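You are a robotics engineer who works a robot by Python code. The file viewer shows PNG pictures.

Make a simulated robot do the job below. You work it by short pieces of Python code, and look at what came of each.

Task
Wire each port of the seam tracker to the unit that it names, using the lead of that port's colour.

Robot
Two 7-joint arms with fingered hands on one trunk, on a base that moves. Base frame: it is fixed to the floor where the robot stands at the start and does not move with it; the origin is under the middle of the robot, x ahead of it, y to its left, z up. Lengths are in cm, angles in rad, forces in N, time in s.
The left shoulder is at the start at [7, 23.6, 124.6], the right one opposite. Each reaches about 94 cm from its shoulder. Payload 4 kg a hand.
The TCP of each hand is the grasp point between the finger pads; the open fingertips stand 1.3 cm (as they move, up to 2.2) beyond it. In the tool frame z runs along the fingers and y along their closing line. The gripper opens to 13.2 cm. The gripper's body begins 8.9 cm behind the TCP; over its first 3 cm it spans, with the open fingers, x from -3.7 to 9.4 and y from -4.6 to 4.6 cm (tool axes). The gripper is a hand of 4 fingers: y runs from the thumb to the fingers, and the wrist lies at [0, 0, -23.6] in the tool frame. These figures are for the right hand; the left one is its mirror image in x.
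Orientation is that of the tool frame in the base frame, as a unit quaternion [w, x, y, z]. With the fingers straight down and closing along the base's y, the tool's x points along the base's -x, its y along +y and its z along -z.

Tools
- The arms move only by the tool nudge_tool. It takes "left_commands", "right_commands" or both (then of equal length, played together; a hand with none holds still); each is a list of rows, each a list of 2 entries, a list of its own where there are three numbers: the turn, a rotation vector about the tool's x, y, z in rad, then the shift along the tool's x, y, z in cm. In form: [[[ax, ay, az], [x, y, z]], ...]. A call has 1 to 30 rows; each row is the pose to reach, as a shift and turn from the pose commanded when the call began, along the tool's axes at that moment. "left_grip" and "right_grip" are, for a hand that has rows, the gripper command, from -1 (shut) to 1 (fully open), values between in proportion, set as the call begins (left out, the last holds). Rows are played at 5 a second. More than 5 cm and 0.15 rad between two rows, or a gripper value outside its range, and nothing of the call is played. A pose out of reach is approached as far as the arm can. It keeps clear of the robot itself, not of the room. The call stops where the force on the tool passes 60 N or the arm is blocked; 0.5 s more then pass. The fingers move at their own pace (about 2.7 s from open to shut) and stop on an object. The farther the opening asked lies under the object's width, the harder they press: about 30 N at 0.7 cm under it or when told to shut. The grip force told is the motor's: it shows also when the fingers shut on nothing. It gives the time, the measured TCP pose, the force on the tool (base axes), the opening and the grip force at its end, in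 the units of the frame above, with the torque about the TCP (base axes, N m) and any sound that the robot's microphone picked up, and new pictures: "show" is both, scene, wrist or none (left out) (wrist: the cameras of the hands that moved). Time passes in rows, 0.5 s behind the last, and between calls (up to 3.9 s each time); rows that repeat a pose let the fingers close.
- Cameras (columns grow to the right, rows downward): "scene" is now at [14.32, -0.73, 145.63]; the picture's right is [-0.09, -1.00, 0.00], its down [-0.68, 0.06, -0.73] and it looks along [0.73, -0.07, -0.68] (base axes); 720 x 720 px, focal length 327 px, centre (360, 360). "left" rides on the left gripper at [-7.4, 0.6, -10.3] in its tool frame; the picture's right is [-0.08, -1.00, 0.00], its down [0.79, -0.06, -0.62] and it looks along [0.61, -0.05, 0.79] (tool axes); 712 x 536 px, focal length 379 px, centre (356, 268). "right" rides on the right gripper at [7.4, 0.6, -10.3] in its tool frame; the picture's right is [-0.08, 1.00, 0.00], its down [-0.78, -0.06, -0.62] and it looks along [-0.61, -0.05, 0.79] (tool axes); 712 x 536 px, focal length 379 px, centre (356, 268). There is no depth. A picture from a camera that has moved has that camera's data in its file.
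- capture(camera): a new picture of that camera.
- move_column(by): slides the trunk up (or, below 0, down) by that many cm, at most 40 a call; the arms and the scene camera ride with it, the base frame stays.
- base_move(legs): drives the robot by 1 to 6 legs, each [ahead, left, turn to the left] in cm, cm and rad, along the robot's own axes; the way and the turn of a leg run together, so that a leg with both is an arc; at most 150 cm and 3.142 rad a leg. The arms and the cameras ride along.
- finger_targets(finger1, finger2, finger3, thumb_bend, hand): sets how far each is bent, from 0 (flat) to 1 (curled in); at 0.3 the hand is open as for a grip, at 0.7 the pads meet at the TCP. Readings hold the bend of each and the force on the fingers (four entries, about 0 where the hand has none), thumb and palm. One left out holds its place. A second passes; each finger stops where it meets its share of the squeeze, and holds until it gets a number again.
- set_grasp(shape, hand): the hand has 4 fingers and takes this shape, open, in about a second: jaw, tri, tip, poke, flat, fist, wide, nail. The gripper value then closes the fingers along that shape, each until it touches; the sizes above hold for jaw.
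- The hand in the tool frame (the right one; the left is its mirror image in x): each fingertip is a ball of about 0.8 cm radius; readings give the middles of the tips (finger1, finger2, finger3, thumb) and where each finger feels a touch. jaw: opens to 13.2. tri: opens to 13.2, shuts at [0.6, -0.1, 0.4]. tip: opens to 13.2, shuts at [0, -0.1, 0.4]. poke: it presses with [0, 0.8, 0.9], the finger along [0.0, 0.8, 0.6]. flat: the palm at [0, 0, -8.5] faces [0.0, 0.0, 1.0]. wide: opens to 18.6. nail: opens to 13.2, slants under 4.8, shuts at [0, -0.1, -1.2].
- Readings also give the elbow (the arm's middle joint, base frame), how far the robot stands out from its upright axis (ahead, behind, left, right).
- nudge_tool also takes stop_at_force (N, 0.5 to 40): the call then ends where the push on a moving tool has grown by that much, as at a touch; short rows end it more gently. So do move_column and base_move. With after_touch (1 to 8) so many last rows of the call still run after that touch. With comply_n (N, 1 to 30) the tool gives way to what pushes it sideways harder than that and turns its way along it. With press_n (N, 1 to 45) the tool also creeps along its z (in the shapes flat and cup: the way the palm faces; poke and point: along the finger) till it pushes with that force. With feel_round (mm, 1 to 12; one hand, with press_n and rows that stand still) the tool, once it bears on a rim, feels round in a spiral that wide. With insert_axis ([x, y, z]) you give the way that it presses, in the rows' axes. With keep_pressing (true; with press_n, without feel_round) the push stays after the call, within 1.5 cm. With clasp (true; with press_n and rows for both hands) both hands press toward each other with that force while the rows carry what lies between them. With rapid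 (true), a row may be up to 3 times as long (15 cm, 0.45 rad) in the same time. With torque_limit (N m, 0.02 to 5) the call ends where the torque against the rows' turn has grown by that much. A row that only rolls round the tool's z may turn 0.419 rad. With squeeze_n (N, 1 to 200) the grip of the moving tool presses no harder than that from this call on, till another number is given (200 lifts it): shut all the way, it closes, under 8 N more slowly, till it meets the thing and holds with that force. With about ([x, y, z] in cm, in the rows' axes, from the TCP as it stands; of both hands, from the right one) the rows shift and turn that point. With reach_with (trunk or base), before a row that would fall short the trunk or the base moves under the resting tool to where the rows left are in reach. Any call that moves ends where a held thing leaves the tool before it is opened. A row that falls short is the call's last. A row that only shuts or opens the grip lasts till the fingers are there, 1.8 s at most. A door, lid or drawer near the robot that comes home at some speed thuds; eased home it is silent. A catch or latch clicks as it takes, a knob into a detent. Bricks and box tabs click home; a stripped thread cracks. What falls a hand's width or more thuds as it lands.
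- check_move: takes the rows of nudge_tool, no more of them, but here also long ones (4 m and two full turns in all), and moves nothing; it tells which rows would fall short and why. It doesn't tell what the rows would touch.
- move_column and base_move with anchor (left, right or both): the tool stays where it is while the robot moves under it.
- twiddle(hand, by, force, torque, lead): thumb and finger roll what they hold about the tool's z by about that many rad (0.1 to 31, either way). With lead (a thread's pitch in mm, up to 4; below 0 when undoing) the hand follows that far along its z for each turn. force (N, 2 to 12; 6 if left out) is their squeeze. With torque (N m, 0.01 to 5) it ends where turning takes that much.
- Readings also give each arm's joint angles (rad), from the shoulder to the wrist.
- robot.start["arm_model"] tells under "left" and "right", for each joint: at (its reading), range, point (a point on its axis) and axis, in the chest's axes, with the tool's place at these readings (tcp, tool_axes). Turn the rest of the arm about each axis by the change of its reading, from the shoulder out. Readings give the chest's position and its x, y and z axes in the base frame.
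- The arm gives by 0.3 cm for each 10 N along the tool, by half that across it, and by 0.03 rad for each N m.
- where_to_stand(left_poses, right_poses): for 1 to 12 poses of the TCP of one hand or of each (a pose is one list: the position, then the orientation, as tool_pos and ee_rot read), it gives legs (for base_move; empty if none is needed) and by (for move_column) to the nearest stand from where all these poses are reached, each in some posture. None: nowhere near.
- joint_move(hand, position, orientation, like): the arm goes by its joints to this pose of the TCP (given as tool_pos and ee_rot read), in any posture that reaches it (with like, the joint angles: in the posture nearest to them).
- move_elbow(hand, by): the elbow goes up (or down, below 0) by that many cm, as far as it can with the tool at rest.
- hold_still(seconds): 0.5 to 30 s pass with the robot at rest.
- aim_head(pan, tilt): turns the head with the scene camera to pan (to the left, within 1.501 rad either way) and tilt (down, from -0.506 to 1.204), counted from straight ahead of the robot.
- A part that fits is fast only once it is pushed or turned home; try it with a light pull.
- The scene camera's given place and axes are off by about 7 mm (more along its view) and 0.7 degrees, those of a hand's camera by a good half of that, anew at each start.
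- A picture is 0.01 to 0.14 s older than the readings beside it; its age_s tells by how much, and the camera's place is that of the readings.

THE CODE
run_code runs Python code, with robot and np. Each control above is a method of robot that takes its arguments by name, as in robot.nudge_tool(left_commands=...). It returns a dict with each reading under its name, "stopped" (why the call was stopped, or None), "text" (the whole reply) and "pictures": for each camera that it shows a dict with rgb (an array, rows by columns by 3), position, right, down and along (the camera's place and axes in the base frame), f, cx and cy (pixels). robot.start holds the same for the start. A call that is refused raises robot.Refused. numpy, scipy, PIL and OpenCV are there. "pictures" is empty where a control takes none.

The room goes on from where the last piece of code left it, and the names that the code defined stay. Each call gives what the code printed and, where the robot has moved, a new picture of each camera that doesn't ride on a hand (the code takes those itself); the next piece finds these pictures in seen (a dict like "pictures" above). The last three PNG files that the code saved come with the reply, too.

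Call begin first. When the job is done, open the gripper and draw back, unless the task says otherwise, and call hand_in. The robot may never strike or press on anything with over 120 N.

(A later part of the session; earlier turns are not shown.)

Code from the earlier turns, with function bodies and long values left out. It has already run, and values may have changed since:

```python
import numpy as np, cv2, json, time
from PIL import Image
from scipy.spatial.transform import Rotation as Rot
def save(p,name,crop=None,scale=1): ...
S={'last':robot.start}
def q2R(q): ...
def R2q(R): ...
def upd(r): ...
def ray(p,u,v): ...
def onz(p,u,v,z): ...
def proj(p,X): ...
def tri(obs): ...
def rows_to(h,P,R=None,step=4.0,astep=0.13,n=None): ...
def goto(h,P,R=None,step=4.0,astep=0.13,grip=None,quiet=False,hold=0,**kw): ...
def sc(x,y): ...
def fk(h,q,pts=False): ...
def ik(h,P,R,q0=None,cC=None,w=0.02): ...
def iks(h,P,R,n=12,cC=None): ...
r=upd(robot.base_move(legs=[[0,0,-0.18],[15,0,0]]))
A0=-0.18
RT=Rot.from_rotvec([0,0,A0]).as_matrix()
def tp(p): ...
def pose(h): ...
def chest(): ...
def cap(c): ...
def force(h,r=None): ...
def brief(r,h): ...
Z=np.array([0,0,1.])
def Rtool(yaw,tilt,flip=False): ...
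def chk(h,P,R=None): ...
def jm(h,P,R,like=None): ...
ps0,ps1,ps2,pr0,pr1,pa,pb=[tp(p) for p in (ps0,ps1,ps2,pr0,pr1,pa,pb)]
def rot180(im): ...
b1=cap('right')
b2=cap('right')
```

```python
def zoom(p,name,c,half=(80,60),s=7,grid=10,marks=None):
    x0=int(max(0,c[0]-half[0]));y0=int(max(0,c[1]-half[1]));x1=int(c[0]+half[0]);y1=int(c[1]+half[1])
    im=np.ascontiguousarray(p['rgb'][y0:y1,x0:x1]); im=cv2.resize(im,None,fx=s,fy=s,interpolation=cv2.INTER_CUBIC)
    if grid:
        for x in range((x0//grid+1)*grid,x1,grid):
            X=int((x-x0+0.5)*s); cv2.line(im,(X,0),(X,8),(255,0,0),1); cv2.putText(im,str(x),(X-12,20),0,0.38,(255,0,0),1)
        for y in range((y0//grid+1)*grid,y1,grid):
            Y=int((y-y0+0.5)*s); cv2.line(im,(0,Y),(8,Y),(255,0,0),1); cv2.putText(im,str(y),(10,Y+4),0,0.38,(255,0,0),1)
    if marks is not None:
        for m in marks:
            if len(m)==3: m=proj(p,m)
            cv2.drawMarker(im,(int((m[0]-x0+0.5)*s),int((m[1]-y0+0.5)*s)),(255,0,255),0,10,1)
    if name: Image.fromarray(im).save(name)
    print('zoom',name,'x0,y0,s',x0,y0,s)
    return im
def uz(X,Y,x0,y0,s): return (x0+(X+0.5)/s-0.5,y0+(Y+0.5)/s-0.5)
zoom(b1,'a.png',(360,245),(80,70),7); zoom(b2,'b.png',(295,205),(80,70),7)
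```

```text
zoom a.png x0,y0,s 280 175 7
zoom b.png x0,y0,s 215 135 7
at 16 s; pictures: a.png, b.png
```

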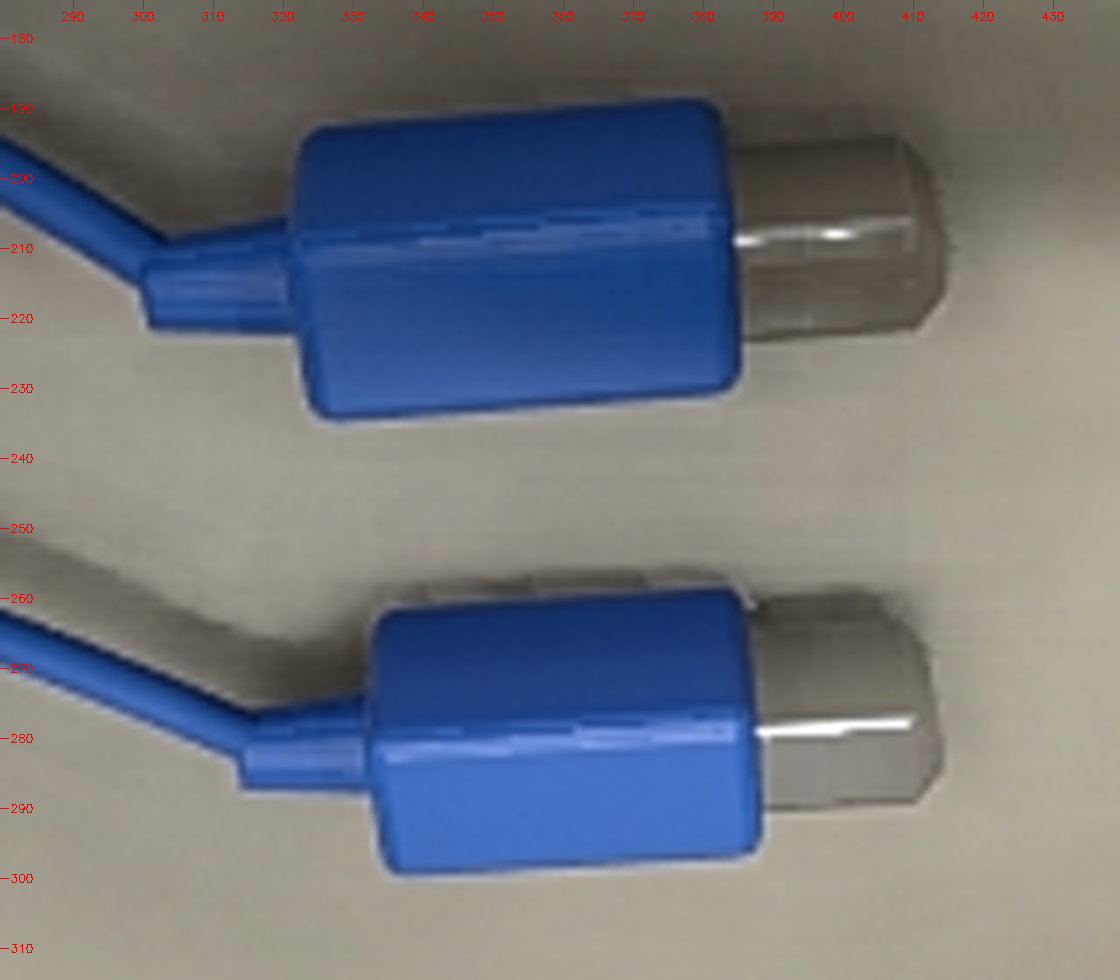

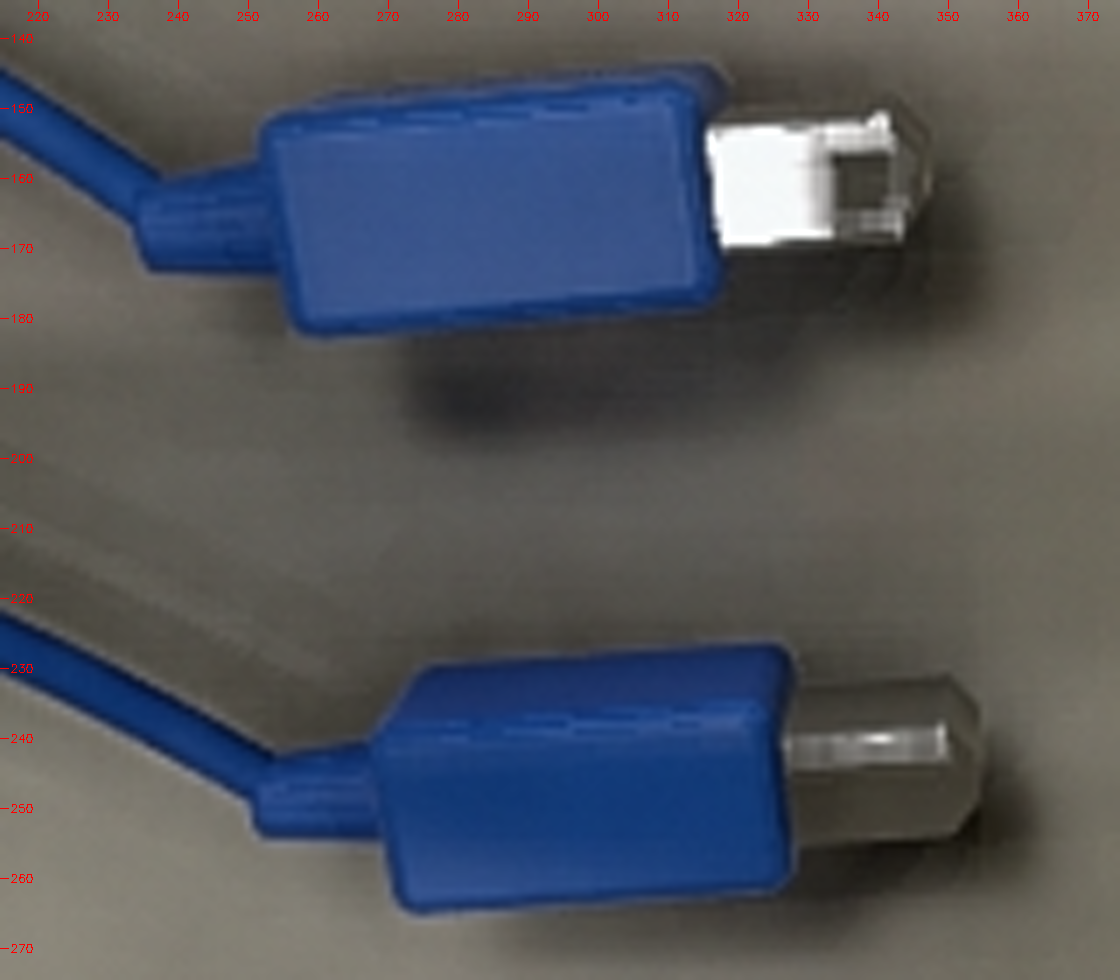

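```python
A=lambda X,Y:uz(X,Y,280,175,7); B=lambda X,Y:uz(X,Y,215,135,7)
for n,a,b in [('near back far',(318,416),(298,333)),('near front far',(738,386),(717,298)),('near back near',(300,255),(268,128)),('near front near',(728,218),(700,92)),('near relief',(145,290),(138,228)),('near tip',(945,245),(930,170)),
 ('far back far',(388,873),(402,910)),('far front far',(760,850),(792,882)),('far back near',(376,745),(380,735)),('far front near',(752,725),(778,713)),('far relief',(242,760),(255,803)),('far tip',(938,735),(980,760)),('far nose edge',(915,718),(946,738))]:
    print(n,tri([(b1,*A(*a)),(b2,*B(*b))]))
print('tile E bottom corner',tri([(b1,516/1.5,518/1.5),(b2,436/1.5,512/1.5)]),tri([(b1,645/1.5,533/1.5),(b2,580/1.5,536/1.5)]))
print('tile E top corner',tri([(b1,500/1.5,611/1.5),(b2,415/1.5,631/1.5)]),tri([(b1,622/1.5,626/1.5),(b2,557/1.5,654/1.5)]))
goto('right',[70,-10,96],Rtool(0,10))
goto('right',[88,-18.7,91],Rtool(0,30))
s1=cap('right'); save(rot180(s1['rgb']),'a.png',scale=1.5)
```

```text
near back far (array([64.017, -4.231, 84.036]), [0.01972795523916511, 0.01972795523916576])
near front far (array([63.971, -1.524, 84.043]), [0.019455853564108245, 0.019455853564102628])
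near back near (array([62.744, -4.167, 84.191]), [0.01041776241849432, 0.010417762418497723])
near front near (array([62.732, -1.524, 84.061]), [0.016229422245171175, 0.016229422245170794])
near relief (array([63.367, -5.333, 83.428]), [0.03018364378804625, 0.03018364378805117])
near tip (array([63.343, -0.151, 83.503]), [0.010422125103743867, 0.01042212510375031])
far back far (array([68.01 , -4.188, 84.058]), [0.007568985719262232, 0.007568985719259177])
far front far (array([67.964, -1.449, 84.063]), [0.0066441957860946714, 0.006644195786080002])
far back near (array([66.707, -4.124, 84.137]), [0.0005430914835724479, 0.0005430914835836092])
far front near (array([66.749, -1.453, 84.07 ]), [0.02584943826079032, 0.025849438260797858])
far relief (array([67.353, -5.253, 83.477]), [0.03098598236920578, 0.03098598236920678])
far tip (array([67.299, -0.115, 83.651]), [0.0004293472434966625, 0.0004293472435019025])
far nose edge (array([67.099, -0.313, 83.699]), [0.02504403383848114, 0.025044033838473662])
tile E bottom corner (array([73.448, -4.277, 82.518]), [0.02721670090568626, 0.027216700905700053]) (array([74.921,  1.241, 82.43 ]), [0.030974548570068997, 0.030974548570072955])
tile E top corner (array([77.709, -5.355, 84.221]), [0.04857356396232716, 0.04857356396232612]) (array([78.938,  0.096, 84.427]), [0.03850082487876394, 0.03850082487876101])
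t=17.7 right pos=[ 69.9  -10.09  96.02] F=[0.7 0.2 0. ] T=[ 0.    0.   -0.02] open=13.19 gf=0.2 q=[ 2.11  0.33 -2.23  1.86 -0.96  0.18  1.48] stop=None
t=20.2 right pos=[ 87.94 -18.78  91.04] F=[ 0.2  0.4 -0.1] T=[-0.03  0.   -0.02] open=13.19 gf=0.1 q=[ 1.79  0.47 -2.15  1.44 -0.83 -0.19  0.99] stop=None
at 20 s; pictures: scene, a.png
```

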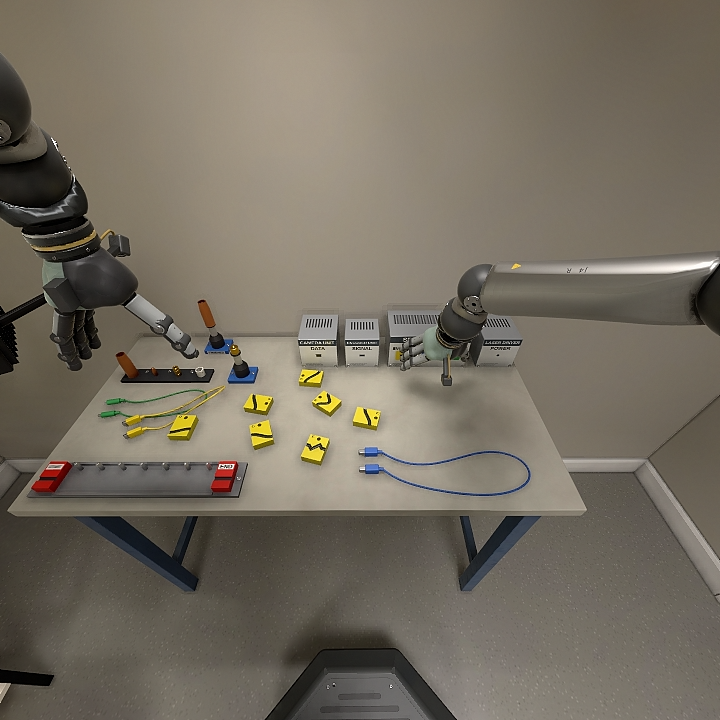

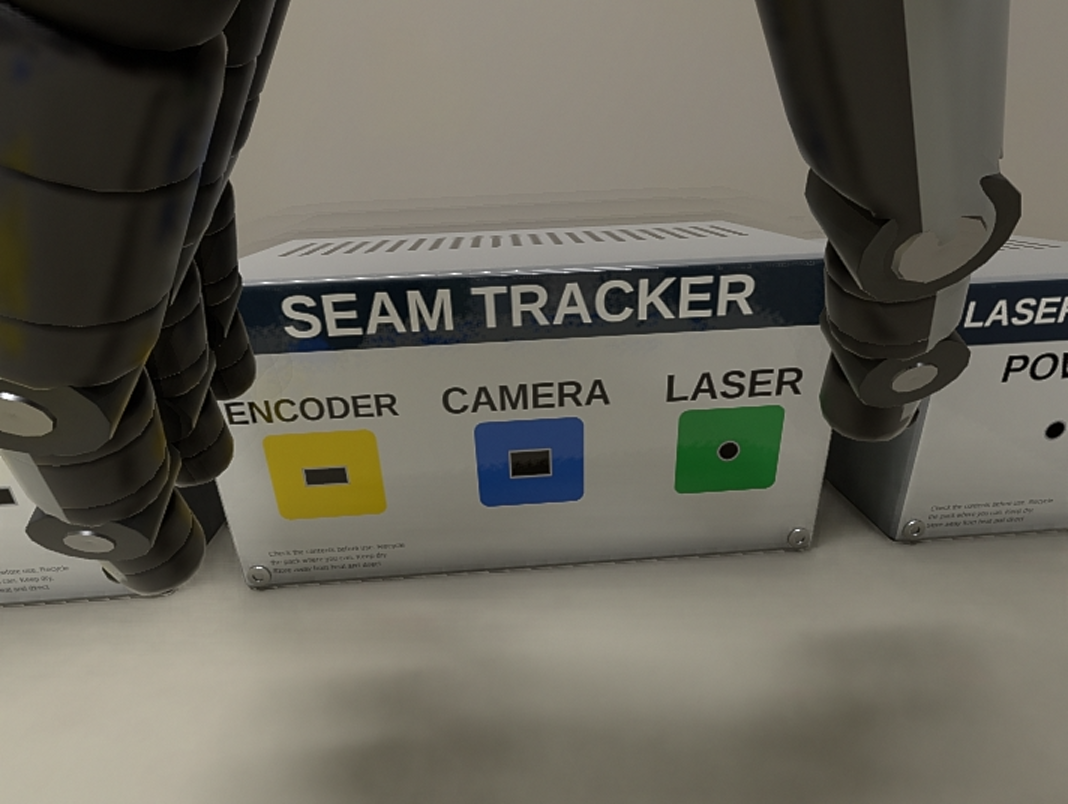

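```python
SV=[s1]
for P,R in [([90,-25,88.5],Rtool(0,35)),([90,-33,88.5],Rtool(0,35)),([88,-36,93],Rtool(-10,20)),([90,-12,88.5],Rtool(0,35)),([90,-4,91],Rtool(0,30)),([90,4,92],Rtool(0,30)),([90,11,92],Rtool(0,30))]:
    goto('right',P,R); SV.append(cap('right'))
im=np.vstack([np.hstack([rot180(SV[i]['rgb']) for i in (1,2)]),np.hstack([rot180(SV[i]['rgb']) for i in (3,4)])]); save(im,'a.png')
im=np.vstack([np.hstack([rot180(SV[i]['rgb']) for i in (5,6)]),np.hstack([rot180(SV[i]['rgb']) for i in (7,0)])]); save(im,'b.png')
```

```text
t=21.1 right pos=[ 90.07 -24.97  88.38] F=[-0.   0.1  0.7] T=[ 0.01 -0.01 -0.02] open=13.19 gf=0.0 q=[ 1.73  0.6  -2.17  1.42 -0.67 -0.26  0.83] stop=None
t=22.7 right pos=[ 89.9  -33.15  88.56] F=[ 0.2  0.3 -0.5] T=[-0.02  0.01 -0.02] open=13.19 gf=0.2 q=[ 1.69  0.76 -2.13  1.39 -0.63 -0.21  0.64] stop=None
t=23.8 right pos=[ 88.07 -35.94  92.84] F=[-0.7 -0.2  0.2] T=[-0.    0.01 -0.04] open=13.19 gf=0.1 q=[ 1.78  0.65 -2.08  1.18 -1.01  0.06  0.74] stop=None
t=25.7 right pos=[ 89.83 -11.9   88.71] F=[-0.9 -0.1  0.1] T=[ 0.05  0.02 -0.01] open=13.19 gf=0.0 q=[ 1.68  0.33 -2.05  1.34 -0.83 -0.33  1.01] stop=None
t=26.9 right pos=[90.14 -3.93 91.03] F=[-0.7 -0.2 -0.5] T=[-0.    0.01  0.04] open=13.19 gf=0.0 q=[ 1.67  0.13 -1.97  1.13 -0.98 -0.2   1.03] stop=None
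t=27.8 right pos=[89.96  3.77 91.99] F=[ 0.2 -0.4 -0.3] T=[ 0.02 -0.03  0.02] open=13.19 gf=0.1 q=[ 1.67 -0.11 -1.97  0.9  -1.04 -0.12  1.05] stop=None
t=29.8 right pos=[89.93 11.19 92.04] F=[-0.6  0.2 -0.9] T=[0.03 0.04 0.  ] open=13.19 gf=0.0 q=[ 1.58 -0.39 -1.94  0.46 -1.08 -0.08  0.92] stop=None
at 30 s; pictures: scene, a.png, b.png
```

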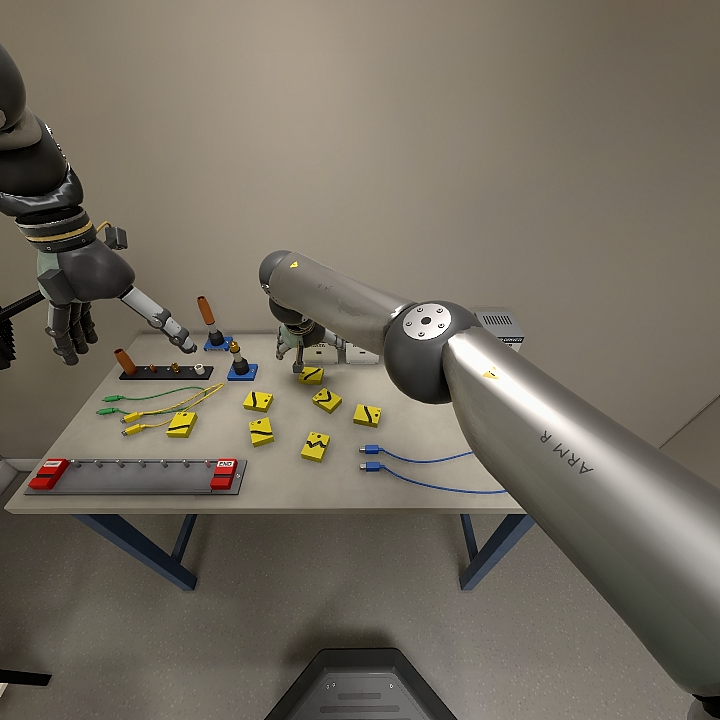

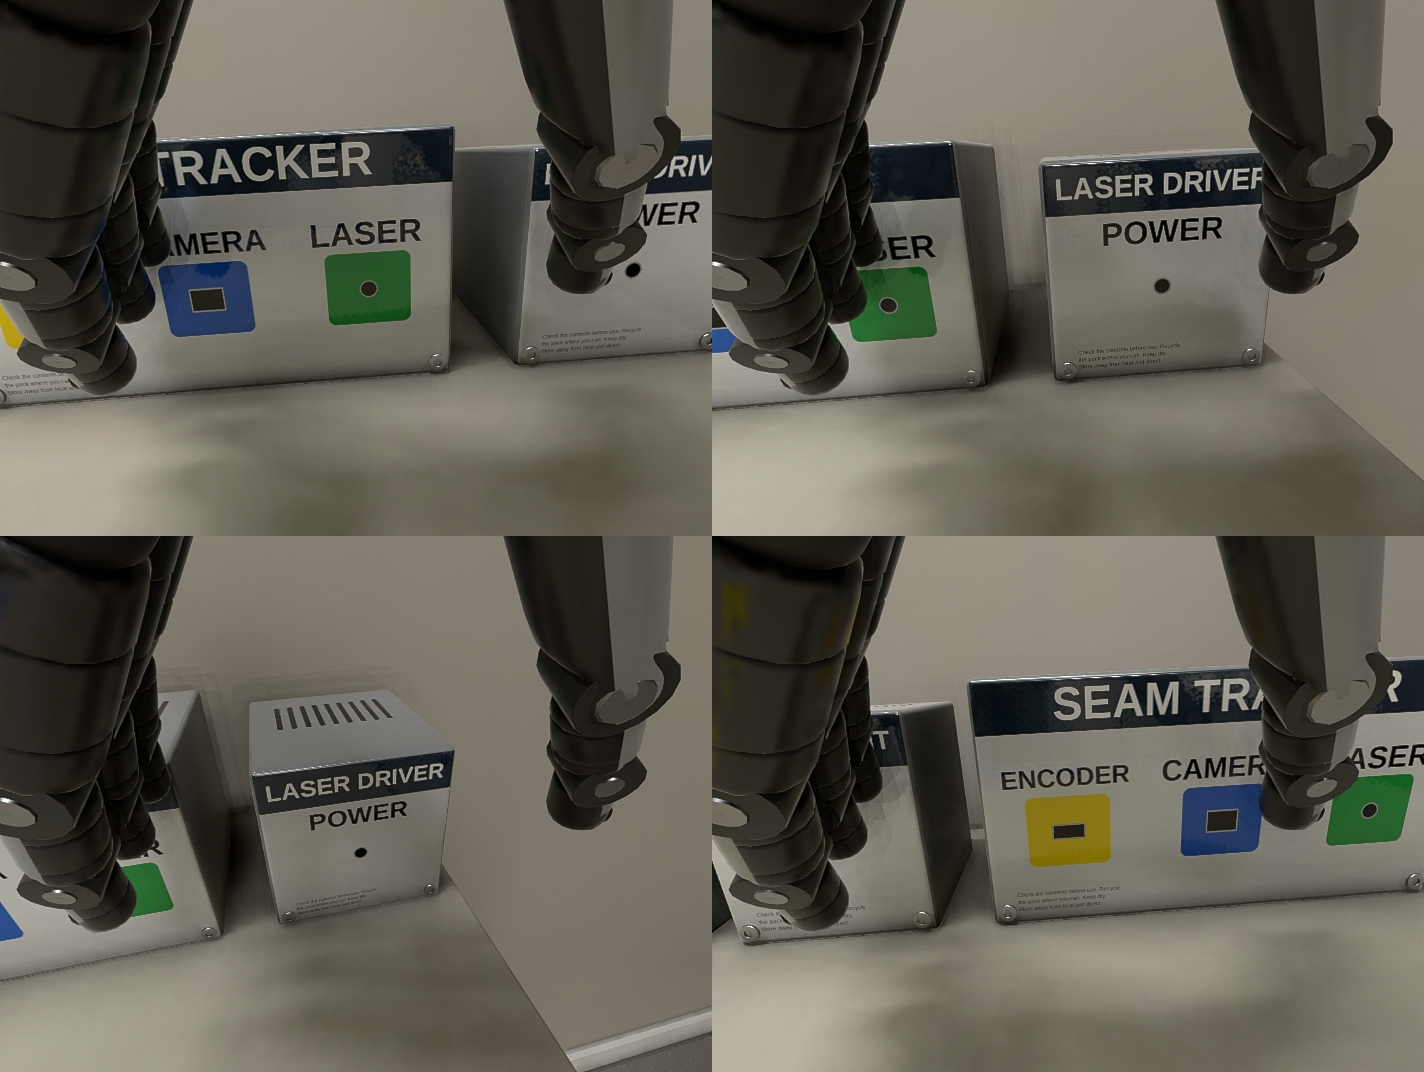

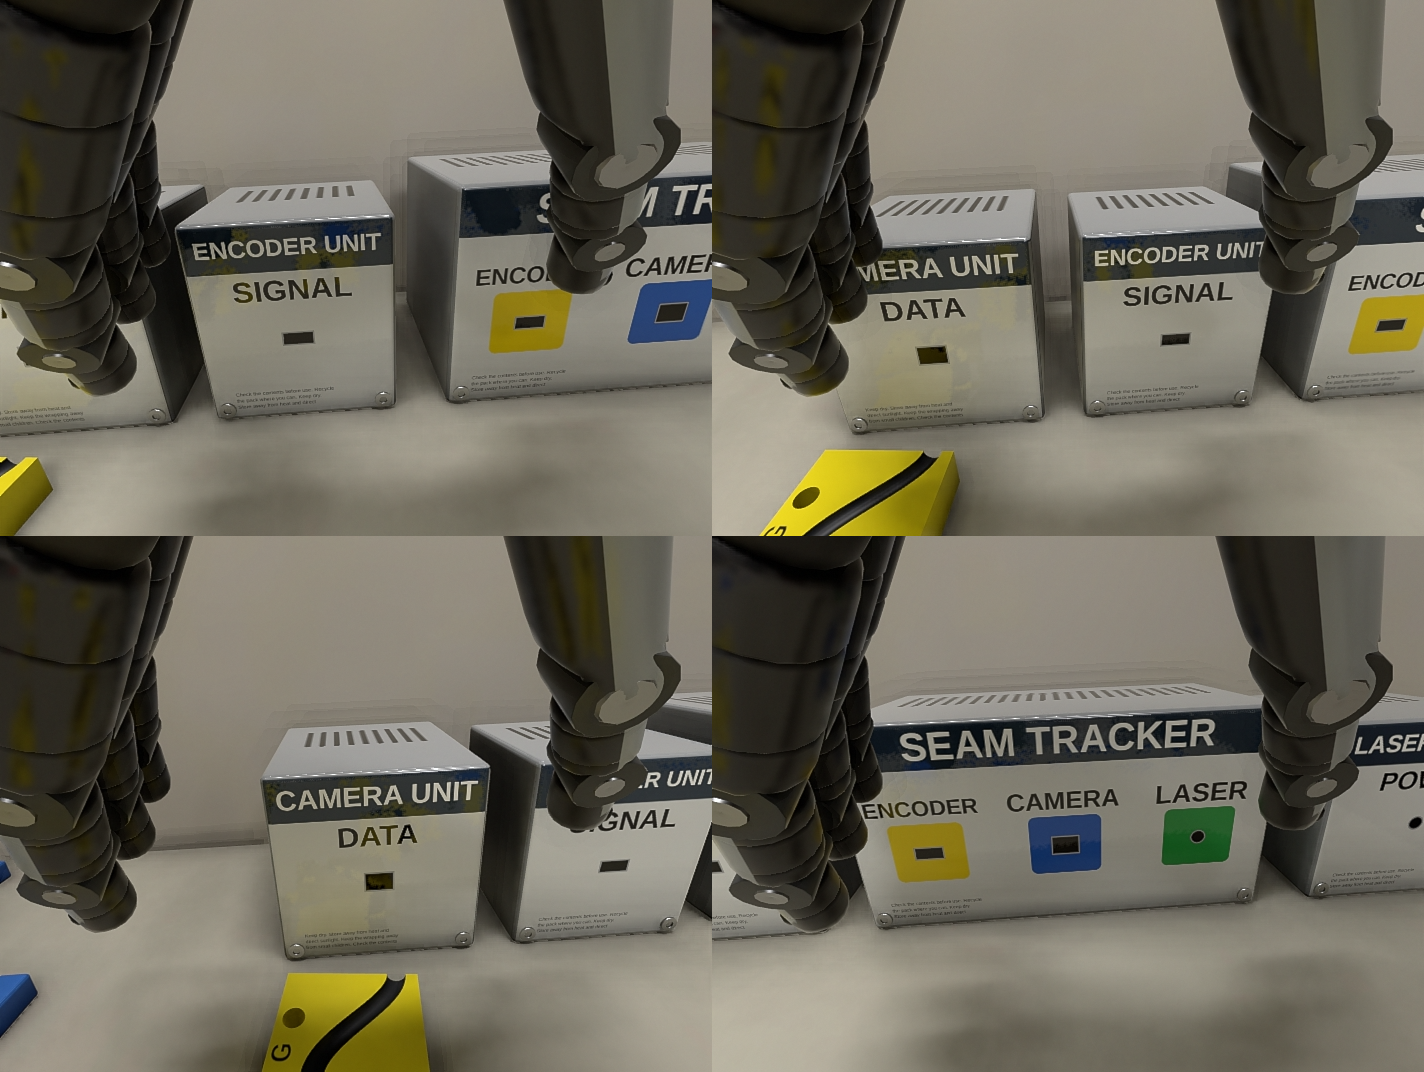

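```python
goto('right',[78,-5,97],Rtool(0,20))
def blob(p,uv,rad=24,thr=None):
    g=p['rgb'].astype(float).max(2)
    x0,y0=int(uv[0])-rad,int(uv[1])-rad
    s=4; w=cv2.resize(g[y0:y0+2*rad+1,x0:x0+2*rad+1],None,fx=s,fy=s,interpolation=cv2.INTER_CUBIC)
    c=w[rad*s-6:rad*s+10,rad*s-6:rad*s+10]
    t=thr or 95
    n,lab,st,ce=cv2.connectedComponentsWithStats((w<t).astype(np.uint8))
    l=lab[rad*s+2,rad*s+2]
    if l==0: return None
    ys,xs=np.nonzero(lab==l)
    return np.array([x0+(ce[l][0]+.5)/s-.5,y0+(ce[l][1]+.5)/s-.5]), np.c_[x0+(xs+.5)/s-.5,y0+(ys+.5)/s-.5]
def ur(x,y): return (711-x%712,535-y%536)
OB={'enc':[(0,929,853),(4,1068,830),(5,530,322),(6,1391,325)],'cam':[(0,1066,845),(1,207,299),(4,1221,821),(5,671,312)],'las':[(0,1198,836),(1,369,289),(2,888,305),(4,1370,810)],
'pow':[(0,1415,822),(1,633,270),(2,1162,286),(3,361,852)],'sig':[(5,298,338),(6,1175,339),(7,613,866)],'data':[(6,932,355),(7,379,881)]}
SO={};SK={}
for k,v in OB.items():
    obs=[];bl=[]
    for i,x,y in v:
        b=blob(SV[i],ur(x,y),rad=24 if 30<ur(x,y)[0] else 8)
        if b is None: print('fail',k,i); continue
        obs.append((SV[i],*b[0])); bl.append(b[1])
    X,res=tri(obs); SO[k]=obs; SK[k]=X
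    dims=[]
    for o,pts in zip(obs,bl):
        p=o[0]; d=p['along']+np.outer((pts[:,0]-p['cx'])/p['f'],p['right'])+np.outer((pts[:,1]-p['cy'])/p['f'],p['down'])
        Q=p['position']+d*((X[0]-p['position'][0])/d[:,0])[:,None]
        dims.append(np.round(np.sqrt(12)*Q[:,1:].std(0),2).tolist())
    print(k,X,np.round(res,3),dims)
```

```text
t=32.2 right pos=[78.08 -5.23 96.99] F=[-0.2  0.4  0.2] T=[ 0.02 -0.04 -0.01] open=13.19 gf=0.0 q=[ 1.84  0.28 -1.87  1.57 -1.25 -0.08  1.29] stop=None
enc [ 93.332 -11.975  87.038] [0.026 0.022 0.019 0.029] [[1.35, 0.59], [1.35, 0.6], [1.35, 0.58], [1.33, 0.56]]
cam [ 93.276 -18.753  87.022] [0.03  0.097 0.021 0.05 ] [[1.33, 0.93], [1.32, 0.93], [1.32, 0.92], [1.31, 0.91]]
las [ 93.35  -25.643  86.939] [0.078 0.107 0.11  0.079] [[2.64, 2.88], [0.6, 0.6], [0.59, 0.57], [0.59, 0.57]]
pow [ 93.263 -37.346  86.992] [0.091 0.054 0.153 0.167] [[0.62, 0.6], [0.61, 0.6], [0.63, 0.61], [0.64, 0.63]]
sig [93.601 -1.326 86.963] [0.033 0.035 0.066] [[1.36, 0.61], [1.37, 0.6], [1.34, 0.58]]
data [93.588 10.254 87.036] [0.051 0.051] [[1.31, 0.92], [1.32, 0.92]]
at 32 s; pictures: scene
```

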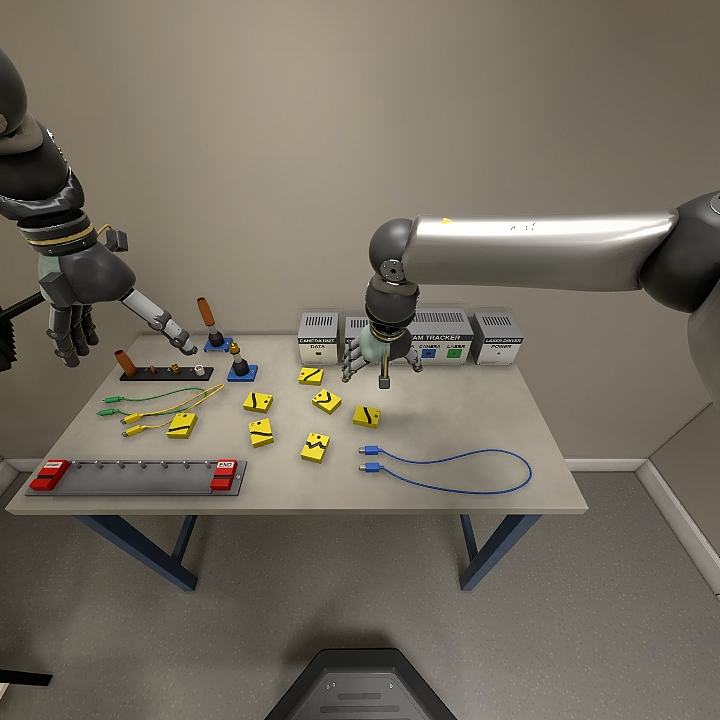

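```python
goto('right',[66,-3,96],Rtool(-45,10))
chk('right',[65.3,-2,90],Rtool(-90,25))
goto('right',[65.3,-2,94],Rtool(-90,25))
goto('right',[65.3,-2,88.5],Rtool(-90,25))
b3=cap('right'); save(b3,'a.png',scale=1.5)
c=proj(b3,[65.3,-1,83.4]); zoom(b3,'b.png',c,(90,60),7)
```

```text
t=34.2 right pos=[65.87 -3.   95.9 ] F=[ 0.3  0.3 -1.4] T=[-0.02  0.04  0.  ] open=13.19 gf=0.0 q=[ 2.    0.11 -2.01  1.75 -1.25  0.23  2.37] stop=None
every row is in reach
t=36.1 right pos=[65.33 -1.87 93.98] F=[0.8 0.2 0.3] T=[-0.01  0.01 -0.02] open=13.19 gf=0.1 q=[ 1.96 -0.26 -2.17  1.38 -1.43  0.48  3.02] stop=None
t=37.0 right pos=[65.21 -1.89 88.46] F=[0.2 0.2 0.1] T=[0.01 0.   0.01] open=13.19 gf=0.0 q=[ 1.82 -0.27 -2.2   1.32 -1.42  0.38  3.03] stop=None
zoom b.png x0,y0,s 259 62 7
at 37 s; pictures: scene, a.png, b.png
```

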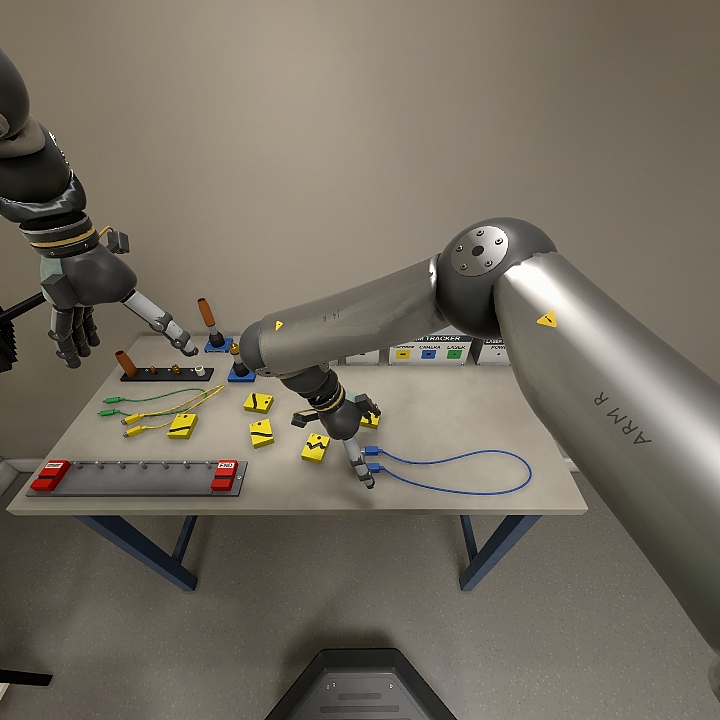

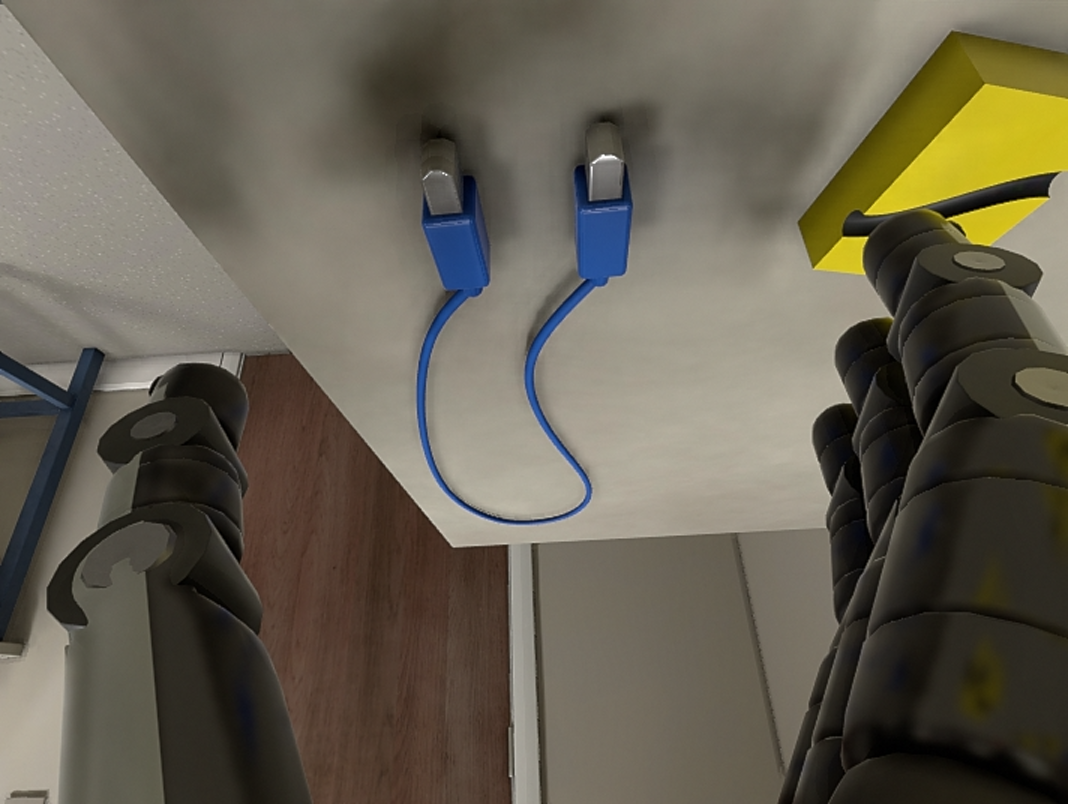

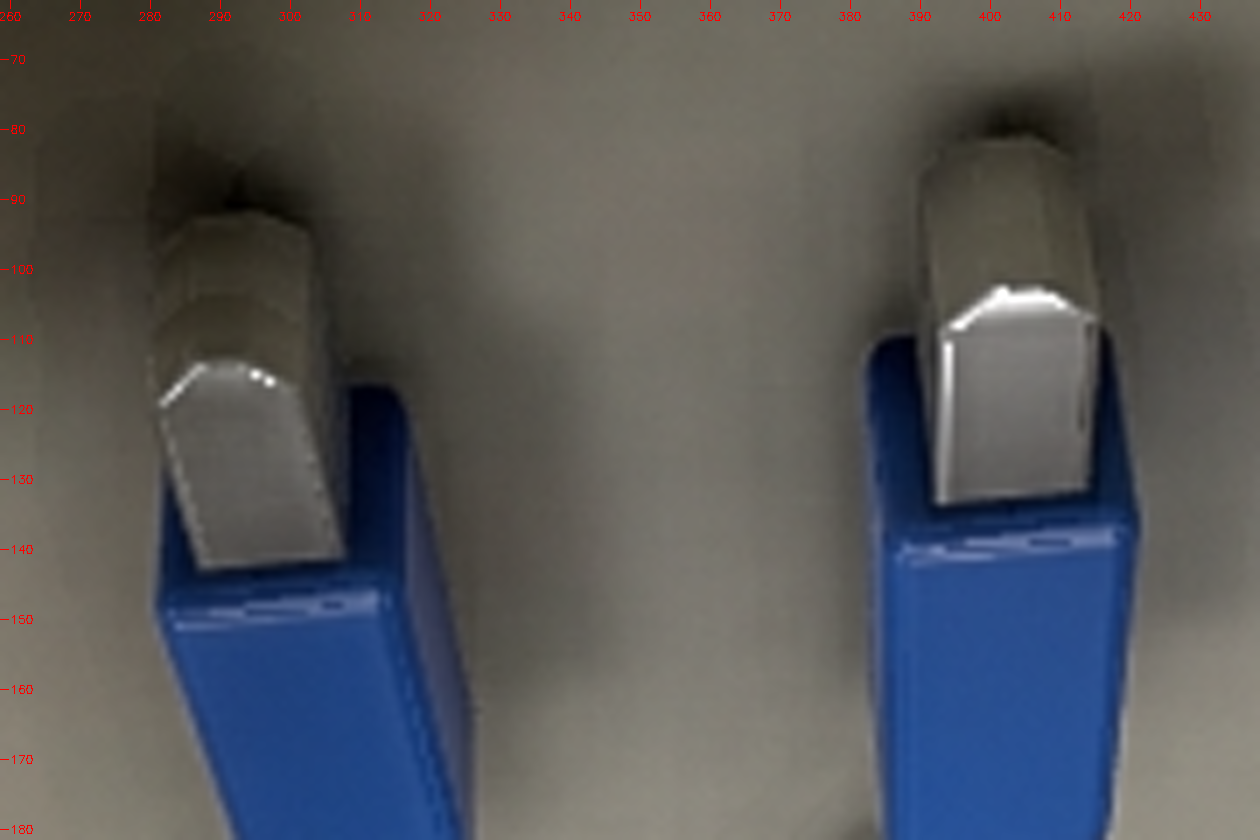

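```python
goto('right',[65,-5,98],Rtool(-80,15))
goto('right',[62,-30,102],Rtool(0,10))
r=upd(robot.aim_head(pan=0.75,tilt=0.6)); pm=tp(r['pictures']['scene'])
save(pm,'a.png',(150,200,650,620),2.4)
save(ps0,'b.png',(0,180,300,450),4)
```

```text
t=38.6 right pos=[65.03 -5.17 98.02] F=[ 0.3  0.2 -0.2] T=[-0.02 -0.01  0.  ] open=13.19 gf=0.0 q=[ 2.08  0.03 -2.09  1.69 -1.3   0.41  2.92] stop=None
t=41.9 right pos=[ 62.19 -29.99 102.04] F=[ 1.2  1.  -0.1] T=[0.02 0.   0.  ] open=13.19 gf=0.1 q=[ 2.38  0.99 -2.28  2.19 -1.24  0.18  1.11] stop=None
at 43 s; pictures: scene, a.png, b.png
```

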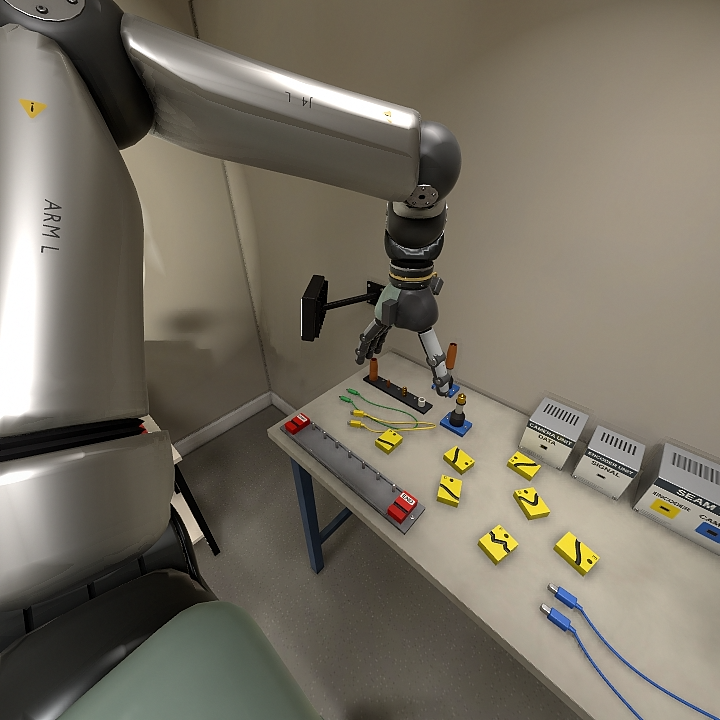

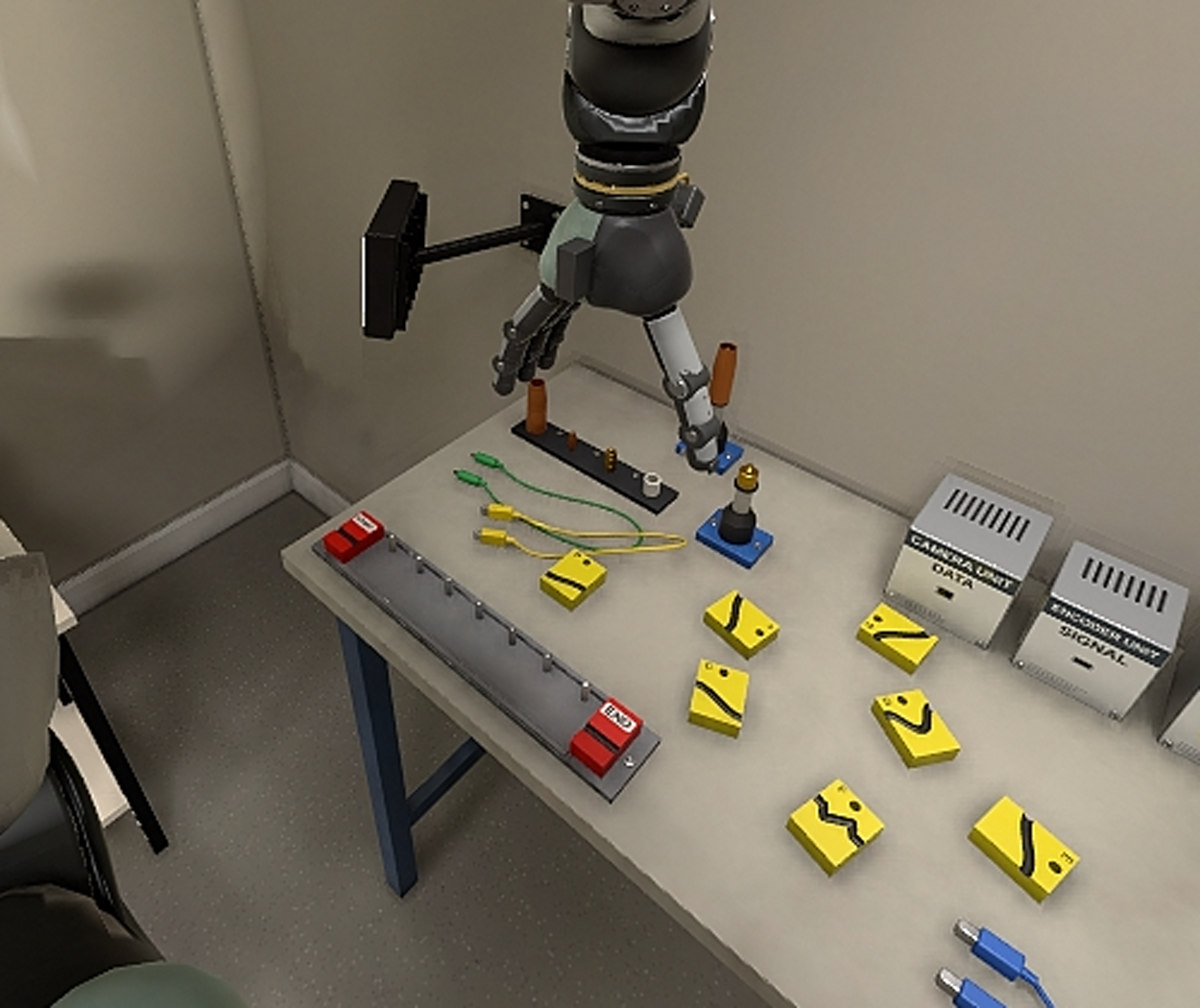

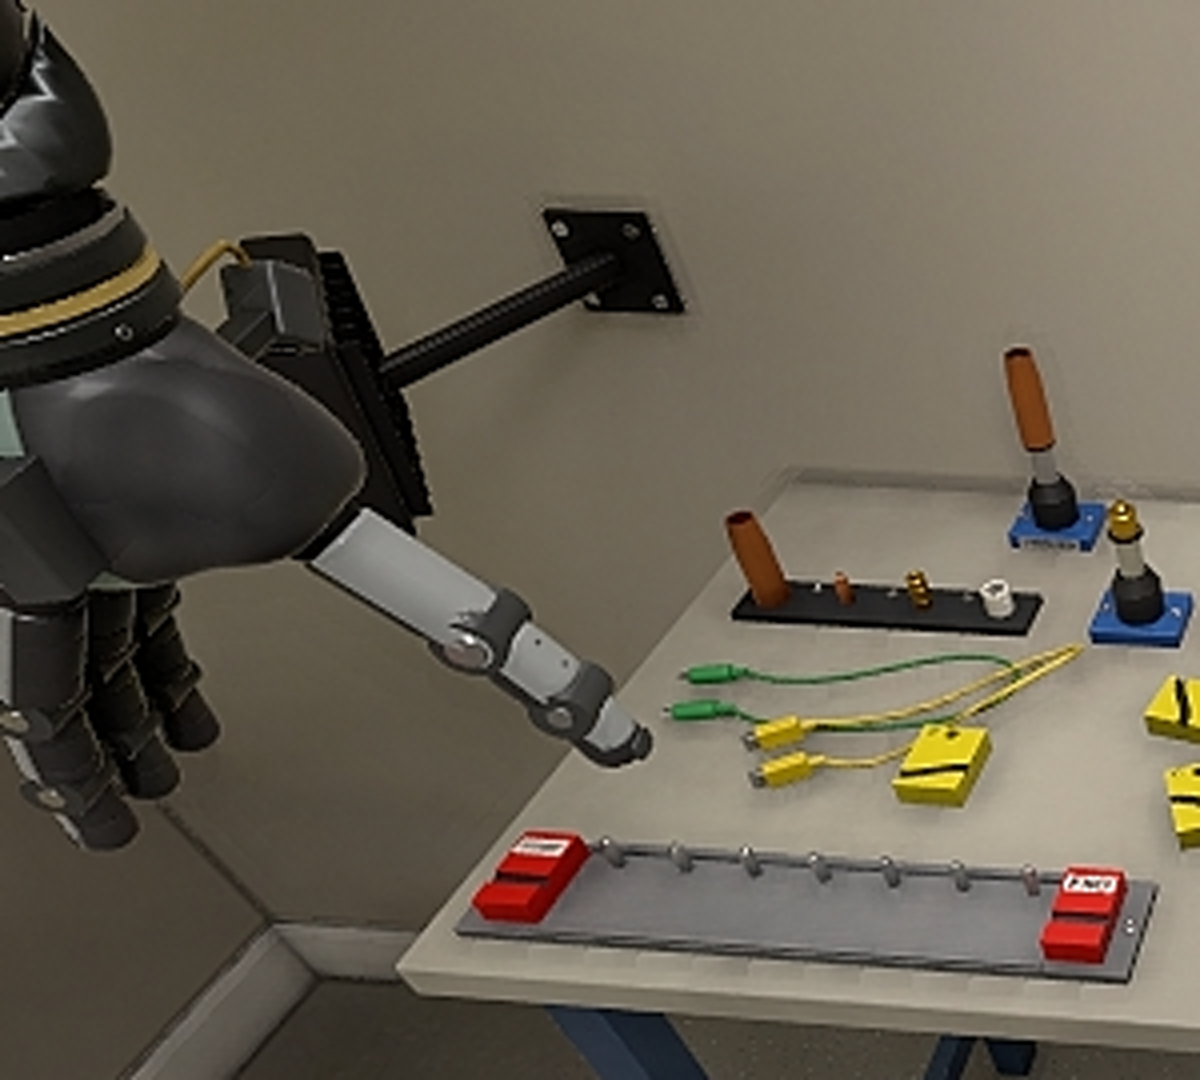

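```python
a=lambda x,y:(ps0,x/4,180+y/4); b=lambda x,y:(pm,150+x/2.4,200+y/2.4)
for n,p,q in [('screw',(559,230),(527,206)),('lamp top',(305,236),(416,182)),('lamp bot',(430,512),(405,328)),('nozzle top',(740,518),(537,382)),('torch1',(1018,352),(729,346)),('torch2',(1121,503),(749,465)),('white',(997,587),(652,479))]:
    print(n,tri([a(*p),b(*q)]))
for n,q in [('g far',(487,459)),('g near',(468,478)),('y far',(497,512)),('y near',(493,537)),('yloop',(685,541)),('gloop',(640,528)),('tile',(574,573)),('start',(355,530)),('end',(608,730))]:
    print(n,onz(*b(*q),83.2))
for yaw,tilt,fl in [(90,30,False),(90,30,True),(90,0,False),(90,0,True),(110,30,False),(110,30,True)]:
    print(yaw,tilt,fl)
    for o in iks('left',[76,50,84],Rtool(yaw,tilt,fl),n=8)[:3]: print('   ',o)
```

```text
screw (array([109.884,  79.378, 102.902]), [0.44308991145364846, 0.44308991145367926])
lamp top (array([ 96.41 ,  87.758, 107.889]), [0.09434106418631577, 0.09434106418636036])
lamp bot (array([83.777, 77.379, 94.128]), [0.30431752811967444, 0.304317528119664])
nozzle top (array([90.225, 59.821, 90.354]), [0.2752386608566867, 0.2752386608566908])
torch1 (array([100.354,  40.042,  99.381]), [0.35621536138772636, 0.35621536138772386])
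torch2 (array([89.491, 30.437, 93.957]), [0.24113257586222311, 0.24113257586220646])
white (array([88.075, 40.501, 86.966]), [0.25003685004644255, 0.25003685004645604])
g far [81.088 59.632 83.2  ]
g near [76.954 58.84  83.2  ]
y far [75.074 52.22  83.2  ]
y near [71.898 49.826 83.2  ]
yloop [85.861 33.895 83.2  ]
gloop [84.141 38.681 83.2  ]
tile [73.934 39.962 83.2  ]
start [62.149 61.914 83.2  ]
end [62.029 26.617 83.2  ]
90 30 False
    (array([ 0.645,  0.533, -0.542,  1.215,  0.9  , -1.832,  2.415]), np.float64(0.1749663155619423), array([ 42.571,  39.613, 101.239]))
    (array([ 0.614,  0.399,  0.051,  1.205, -0.936, -1.835, -2.496]), np.float64(0.1719162034668269), array([42.915, 36.994, 99.885]))
    (array([ 1.619,  0.615, -2.185,  1.069, -1.315, -0.152, -1.068]), np.float64(0.15075138924674025), array([ 51.852,  41.265, 123.818]))
90 30 True
    (array([ 0.536,  0.489, -0.217,  1.33 ,  0.029, -1.799, -0.076]), np.float64(0.20765804094100226), array([40.401, 39.078, 99.114]))
90 0 False
    (array([1.646, 0.161, 2.166, 0.924, 1.109, 0.414, 0.412]), np.float64(0.3574503518308796), array([ 55.84 ,  31.442, 124.996]))
    (array([ 1.609,  0.77 , -2.088,  0.877, -1.199,  0.329, -1.408]), np.float64(0.2672083850389466), array([ 48.819,  45.561, 123.672]))
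    (array([ 0.702,  0.364,  0.087,  1.061,  0.744, -1.896,  2.118]), np.float64(0.11158400854241335), array([ 45.24 ,  35.985, 101.515]))
90 0 True
    (array([ 0.657,  0.3  ,  0.329,  1.158,  0.084, -1.873, -0.52 ]), np.float64(0.1342382619063116), array([44.386, 34.603, 99.978]))
110 30 False
    (array([ 1.487, -0.136,  1.897,  0.919,  0.975,  0.592,  1.001]), np.float64(0.26580729004617265), array([ 56.532,  21.571, 120.27 ]))
    (array([ 0.75 ,  0.381,  0.006,  0.977, -0.829, -1.913, -2.263]), np.float64(0.0940390525433954), array([ 46.228,  36.278, 102.753]))
    (array([ 0.824,  0.462, -0.66 ,  0.904,  1.01 , -1.924,  2.583]), np.float64(0.08284749655479473), array([ 47.074,  37.097, 104.294]))
110 30 True
    (array([ 0.68 ,  0.452, -0.263,  1.111,  0.026, -1.887,  0.217]), np.float64(0.12038394589841883), array([ 44.17 ,  37.79 , 101.516]))
at 43 s; pictures: none, as the robot has not moved
```

```python
r=upd(robot.aim_head(pan=-0.55,tilt=0.7))
goto('right',[62,-25,105],Rtool(0,30))
def still(h,n=3,grip=None,**kw):
    a={h+'_commands':[[[0,0,0],[0,0,0]]]*n}
    if grip is not None: a[h+'_grip']=grip
    return upd(robot.nudge_tool(**a,**kw))
ims=[];ims2=[]
for sh in ['tip','nail','tri']:
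    r=upd(robot.set_grasp(shape=sh,hand='right'))
    for g in [-0.3,-0.6,-0.76]:
        r=still('right',6,g)
        print(sh,g,r['right_opening'],r['right_fingertips'],r['right_bend'])
    ims.append(rot180(cap('right')['rgb'])); p=cap('scene'); c=proj(p,pose('right')[0]).astype(int)
    ims2.append(cv2.resize(p['rgb'][c[1]-130:c[1]+50,c[0]-80:c[0]+80],None,fx=3,fy=3,interpolation=cv2.INTER_CUBIC))
save(np.hstack(ims),'a.png',scale=0.75); save(np.hstack(ims2),'b.png')
```

```text
t=46.4 right pos=[ 61.78 -25.05 104.92] F=[0.6 0.3 0.1] T=[-0.01 -0.   -0.01] open=13.19 gf=0.1 q=[ 2.44  0.98 -2.22  2.5  -1.2  -0.17  1.43] stop=None
tip -0.3 4.74 [[2.26, 10.29, -1.33], [0.01, 3.03, 0.49], [-2.28, 10.32, -1.34], [-0.02, -3.28, 0.37]] [0.0, 0.56, 0.0, 0.56]
tip -0.6 2.58 [[2.34, 10.25, -1.16], [0.03, 2.13, 0.49], [-2.27, 10.25, -1.25], [-0.05, -2.27, 0.38]] [0.01, 0.62, 0.01, 0.62]
tip -0.76 1.53 [[2.26, 10.2, -1.04], [-0.03, 1.6, 0.46], [-2.31, 10.17, -1.12], [-0.05, -1.76, 0.36]] [0.01, 0.65, 0.01, 0.65]
nail -0.3 4.41 [[2.27, 10.12, -1.01], [0.01, 3.02, -1.1], [-2.26, 10.17, -1.19], [-0.05, -3.23, -1.24]] [0.02, 0.6, 0.01, 0.42]
nail -0.6 2.56 [[2.31, 10.17, -1.26], [0.0, 2.05, -1.03], [-2.23, 10.07, -0.96], [0.02, -2.32, -1.3]] [0.01, 0.67, 0.02, 0.5]
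nail -0.76 1.53 [[2.35, 10.35, -1.34], [0.01, 1.48, -1.11], [-2.34, 10.18, -1.17], [0.01, -1.82, -1.24]] [0.01, 0.71, 0.02, 0.55]
tri -0.3 4.53 [[2.29, 3.05, 0.49], [-0.01, 3.07, 0.5], [-2.33, 10.11, -1.07], [0.02, -3.23, 0.38]] [0.56, 0.56, 0.02, 0.56]
tri -0.6 2.61 [[2.34, 2.16, 0.53], [-0.08, 2.13, 0.44], [-2.26, 9.99, -0.96], [-0.03, -2.32, 0.36]] [0.62, 0.62, 0.03, 0.62]
tri -0.76 1.66 [[2.26, 1.65, 0.5], [-0.01, 1.67, 0.48], [-2.21, 10.19, -1.22], [0.0, -1.73, 0.36]] [0.65, 0.65, 0.01, 0.65]
at 71 s; pictures: scene, a.png, b.png
```

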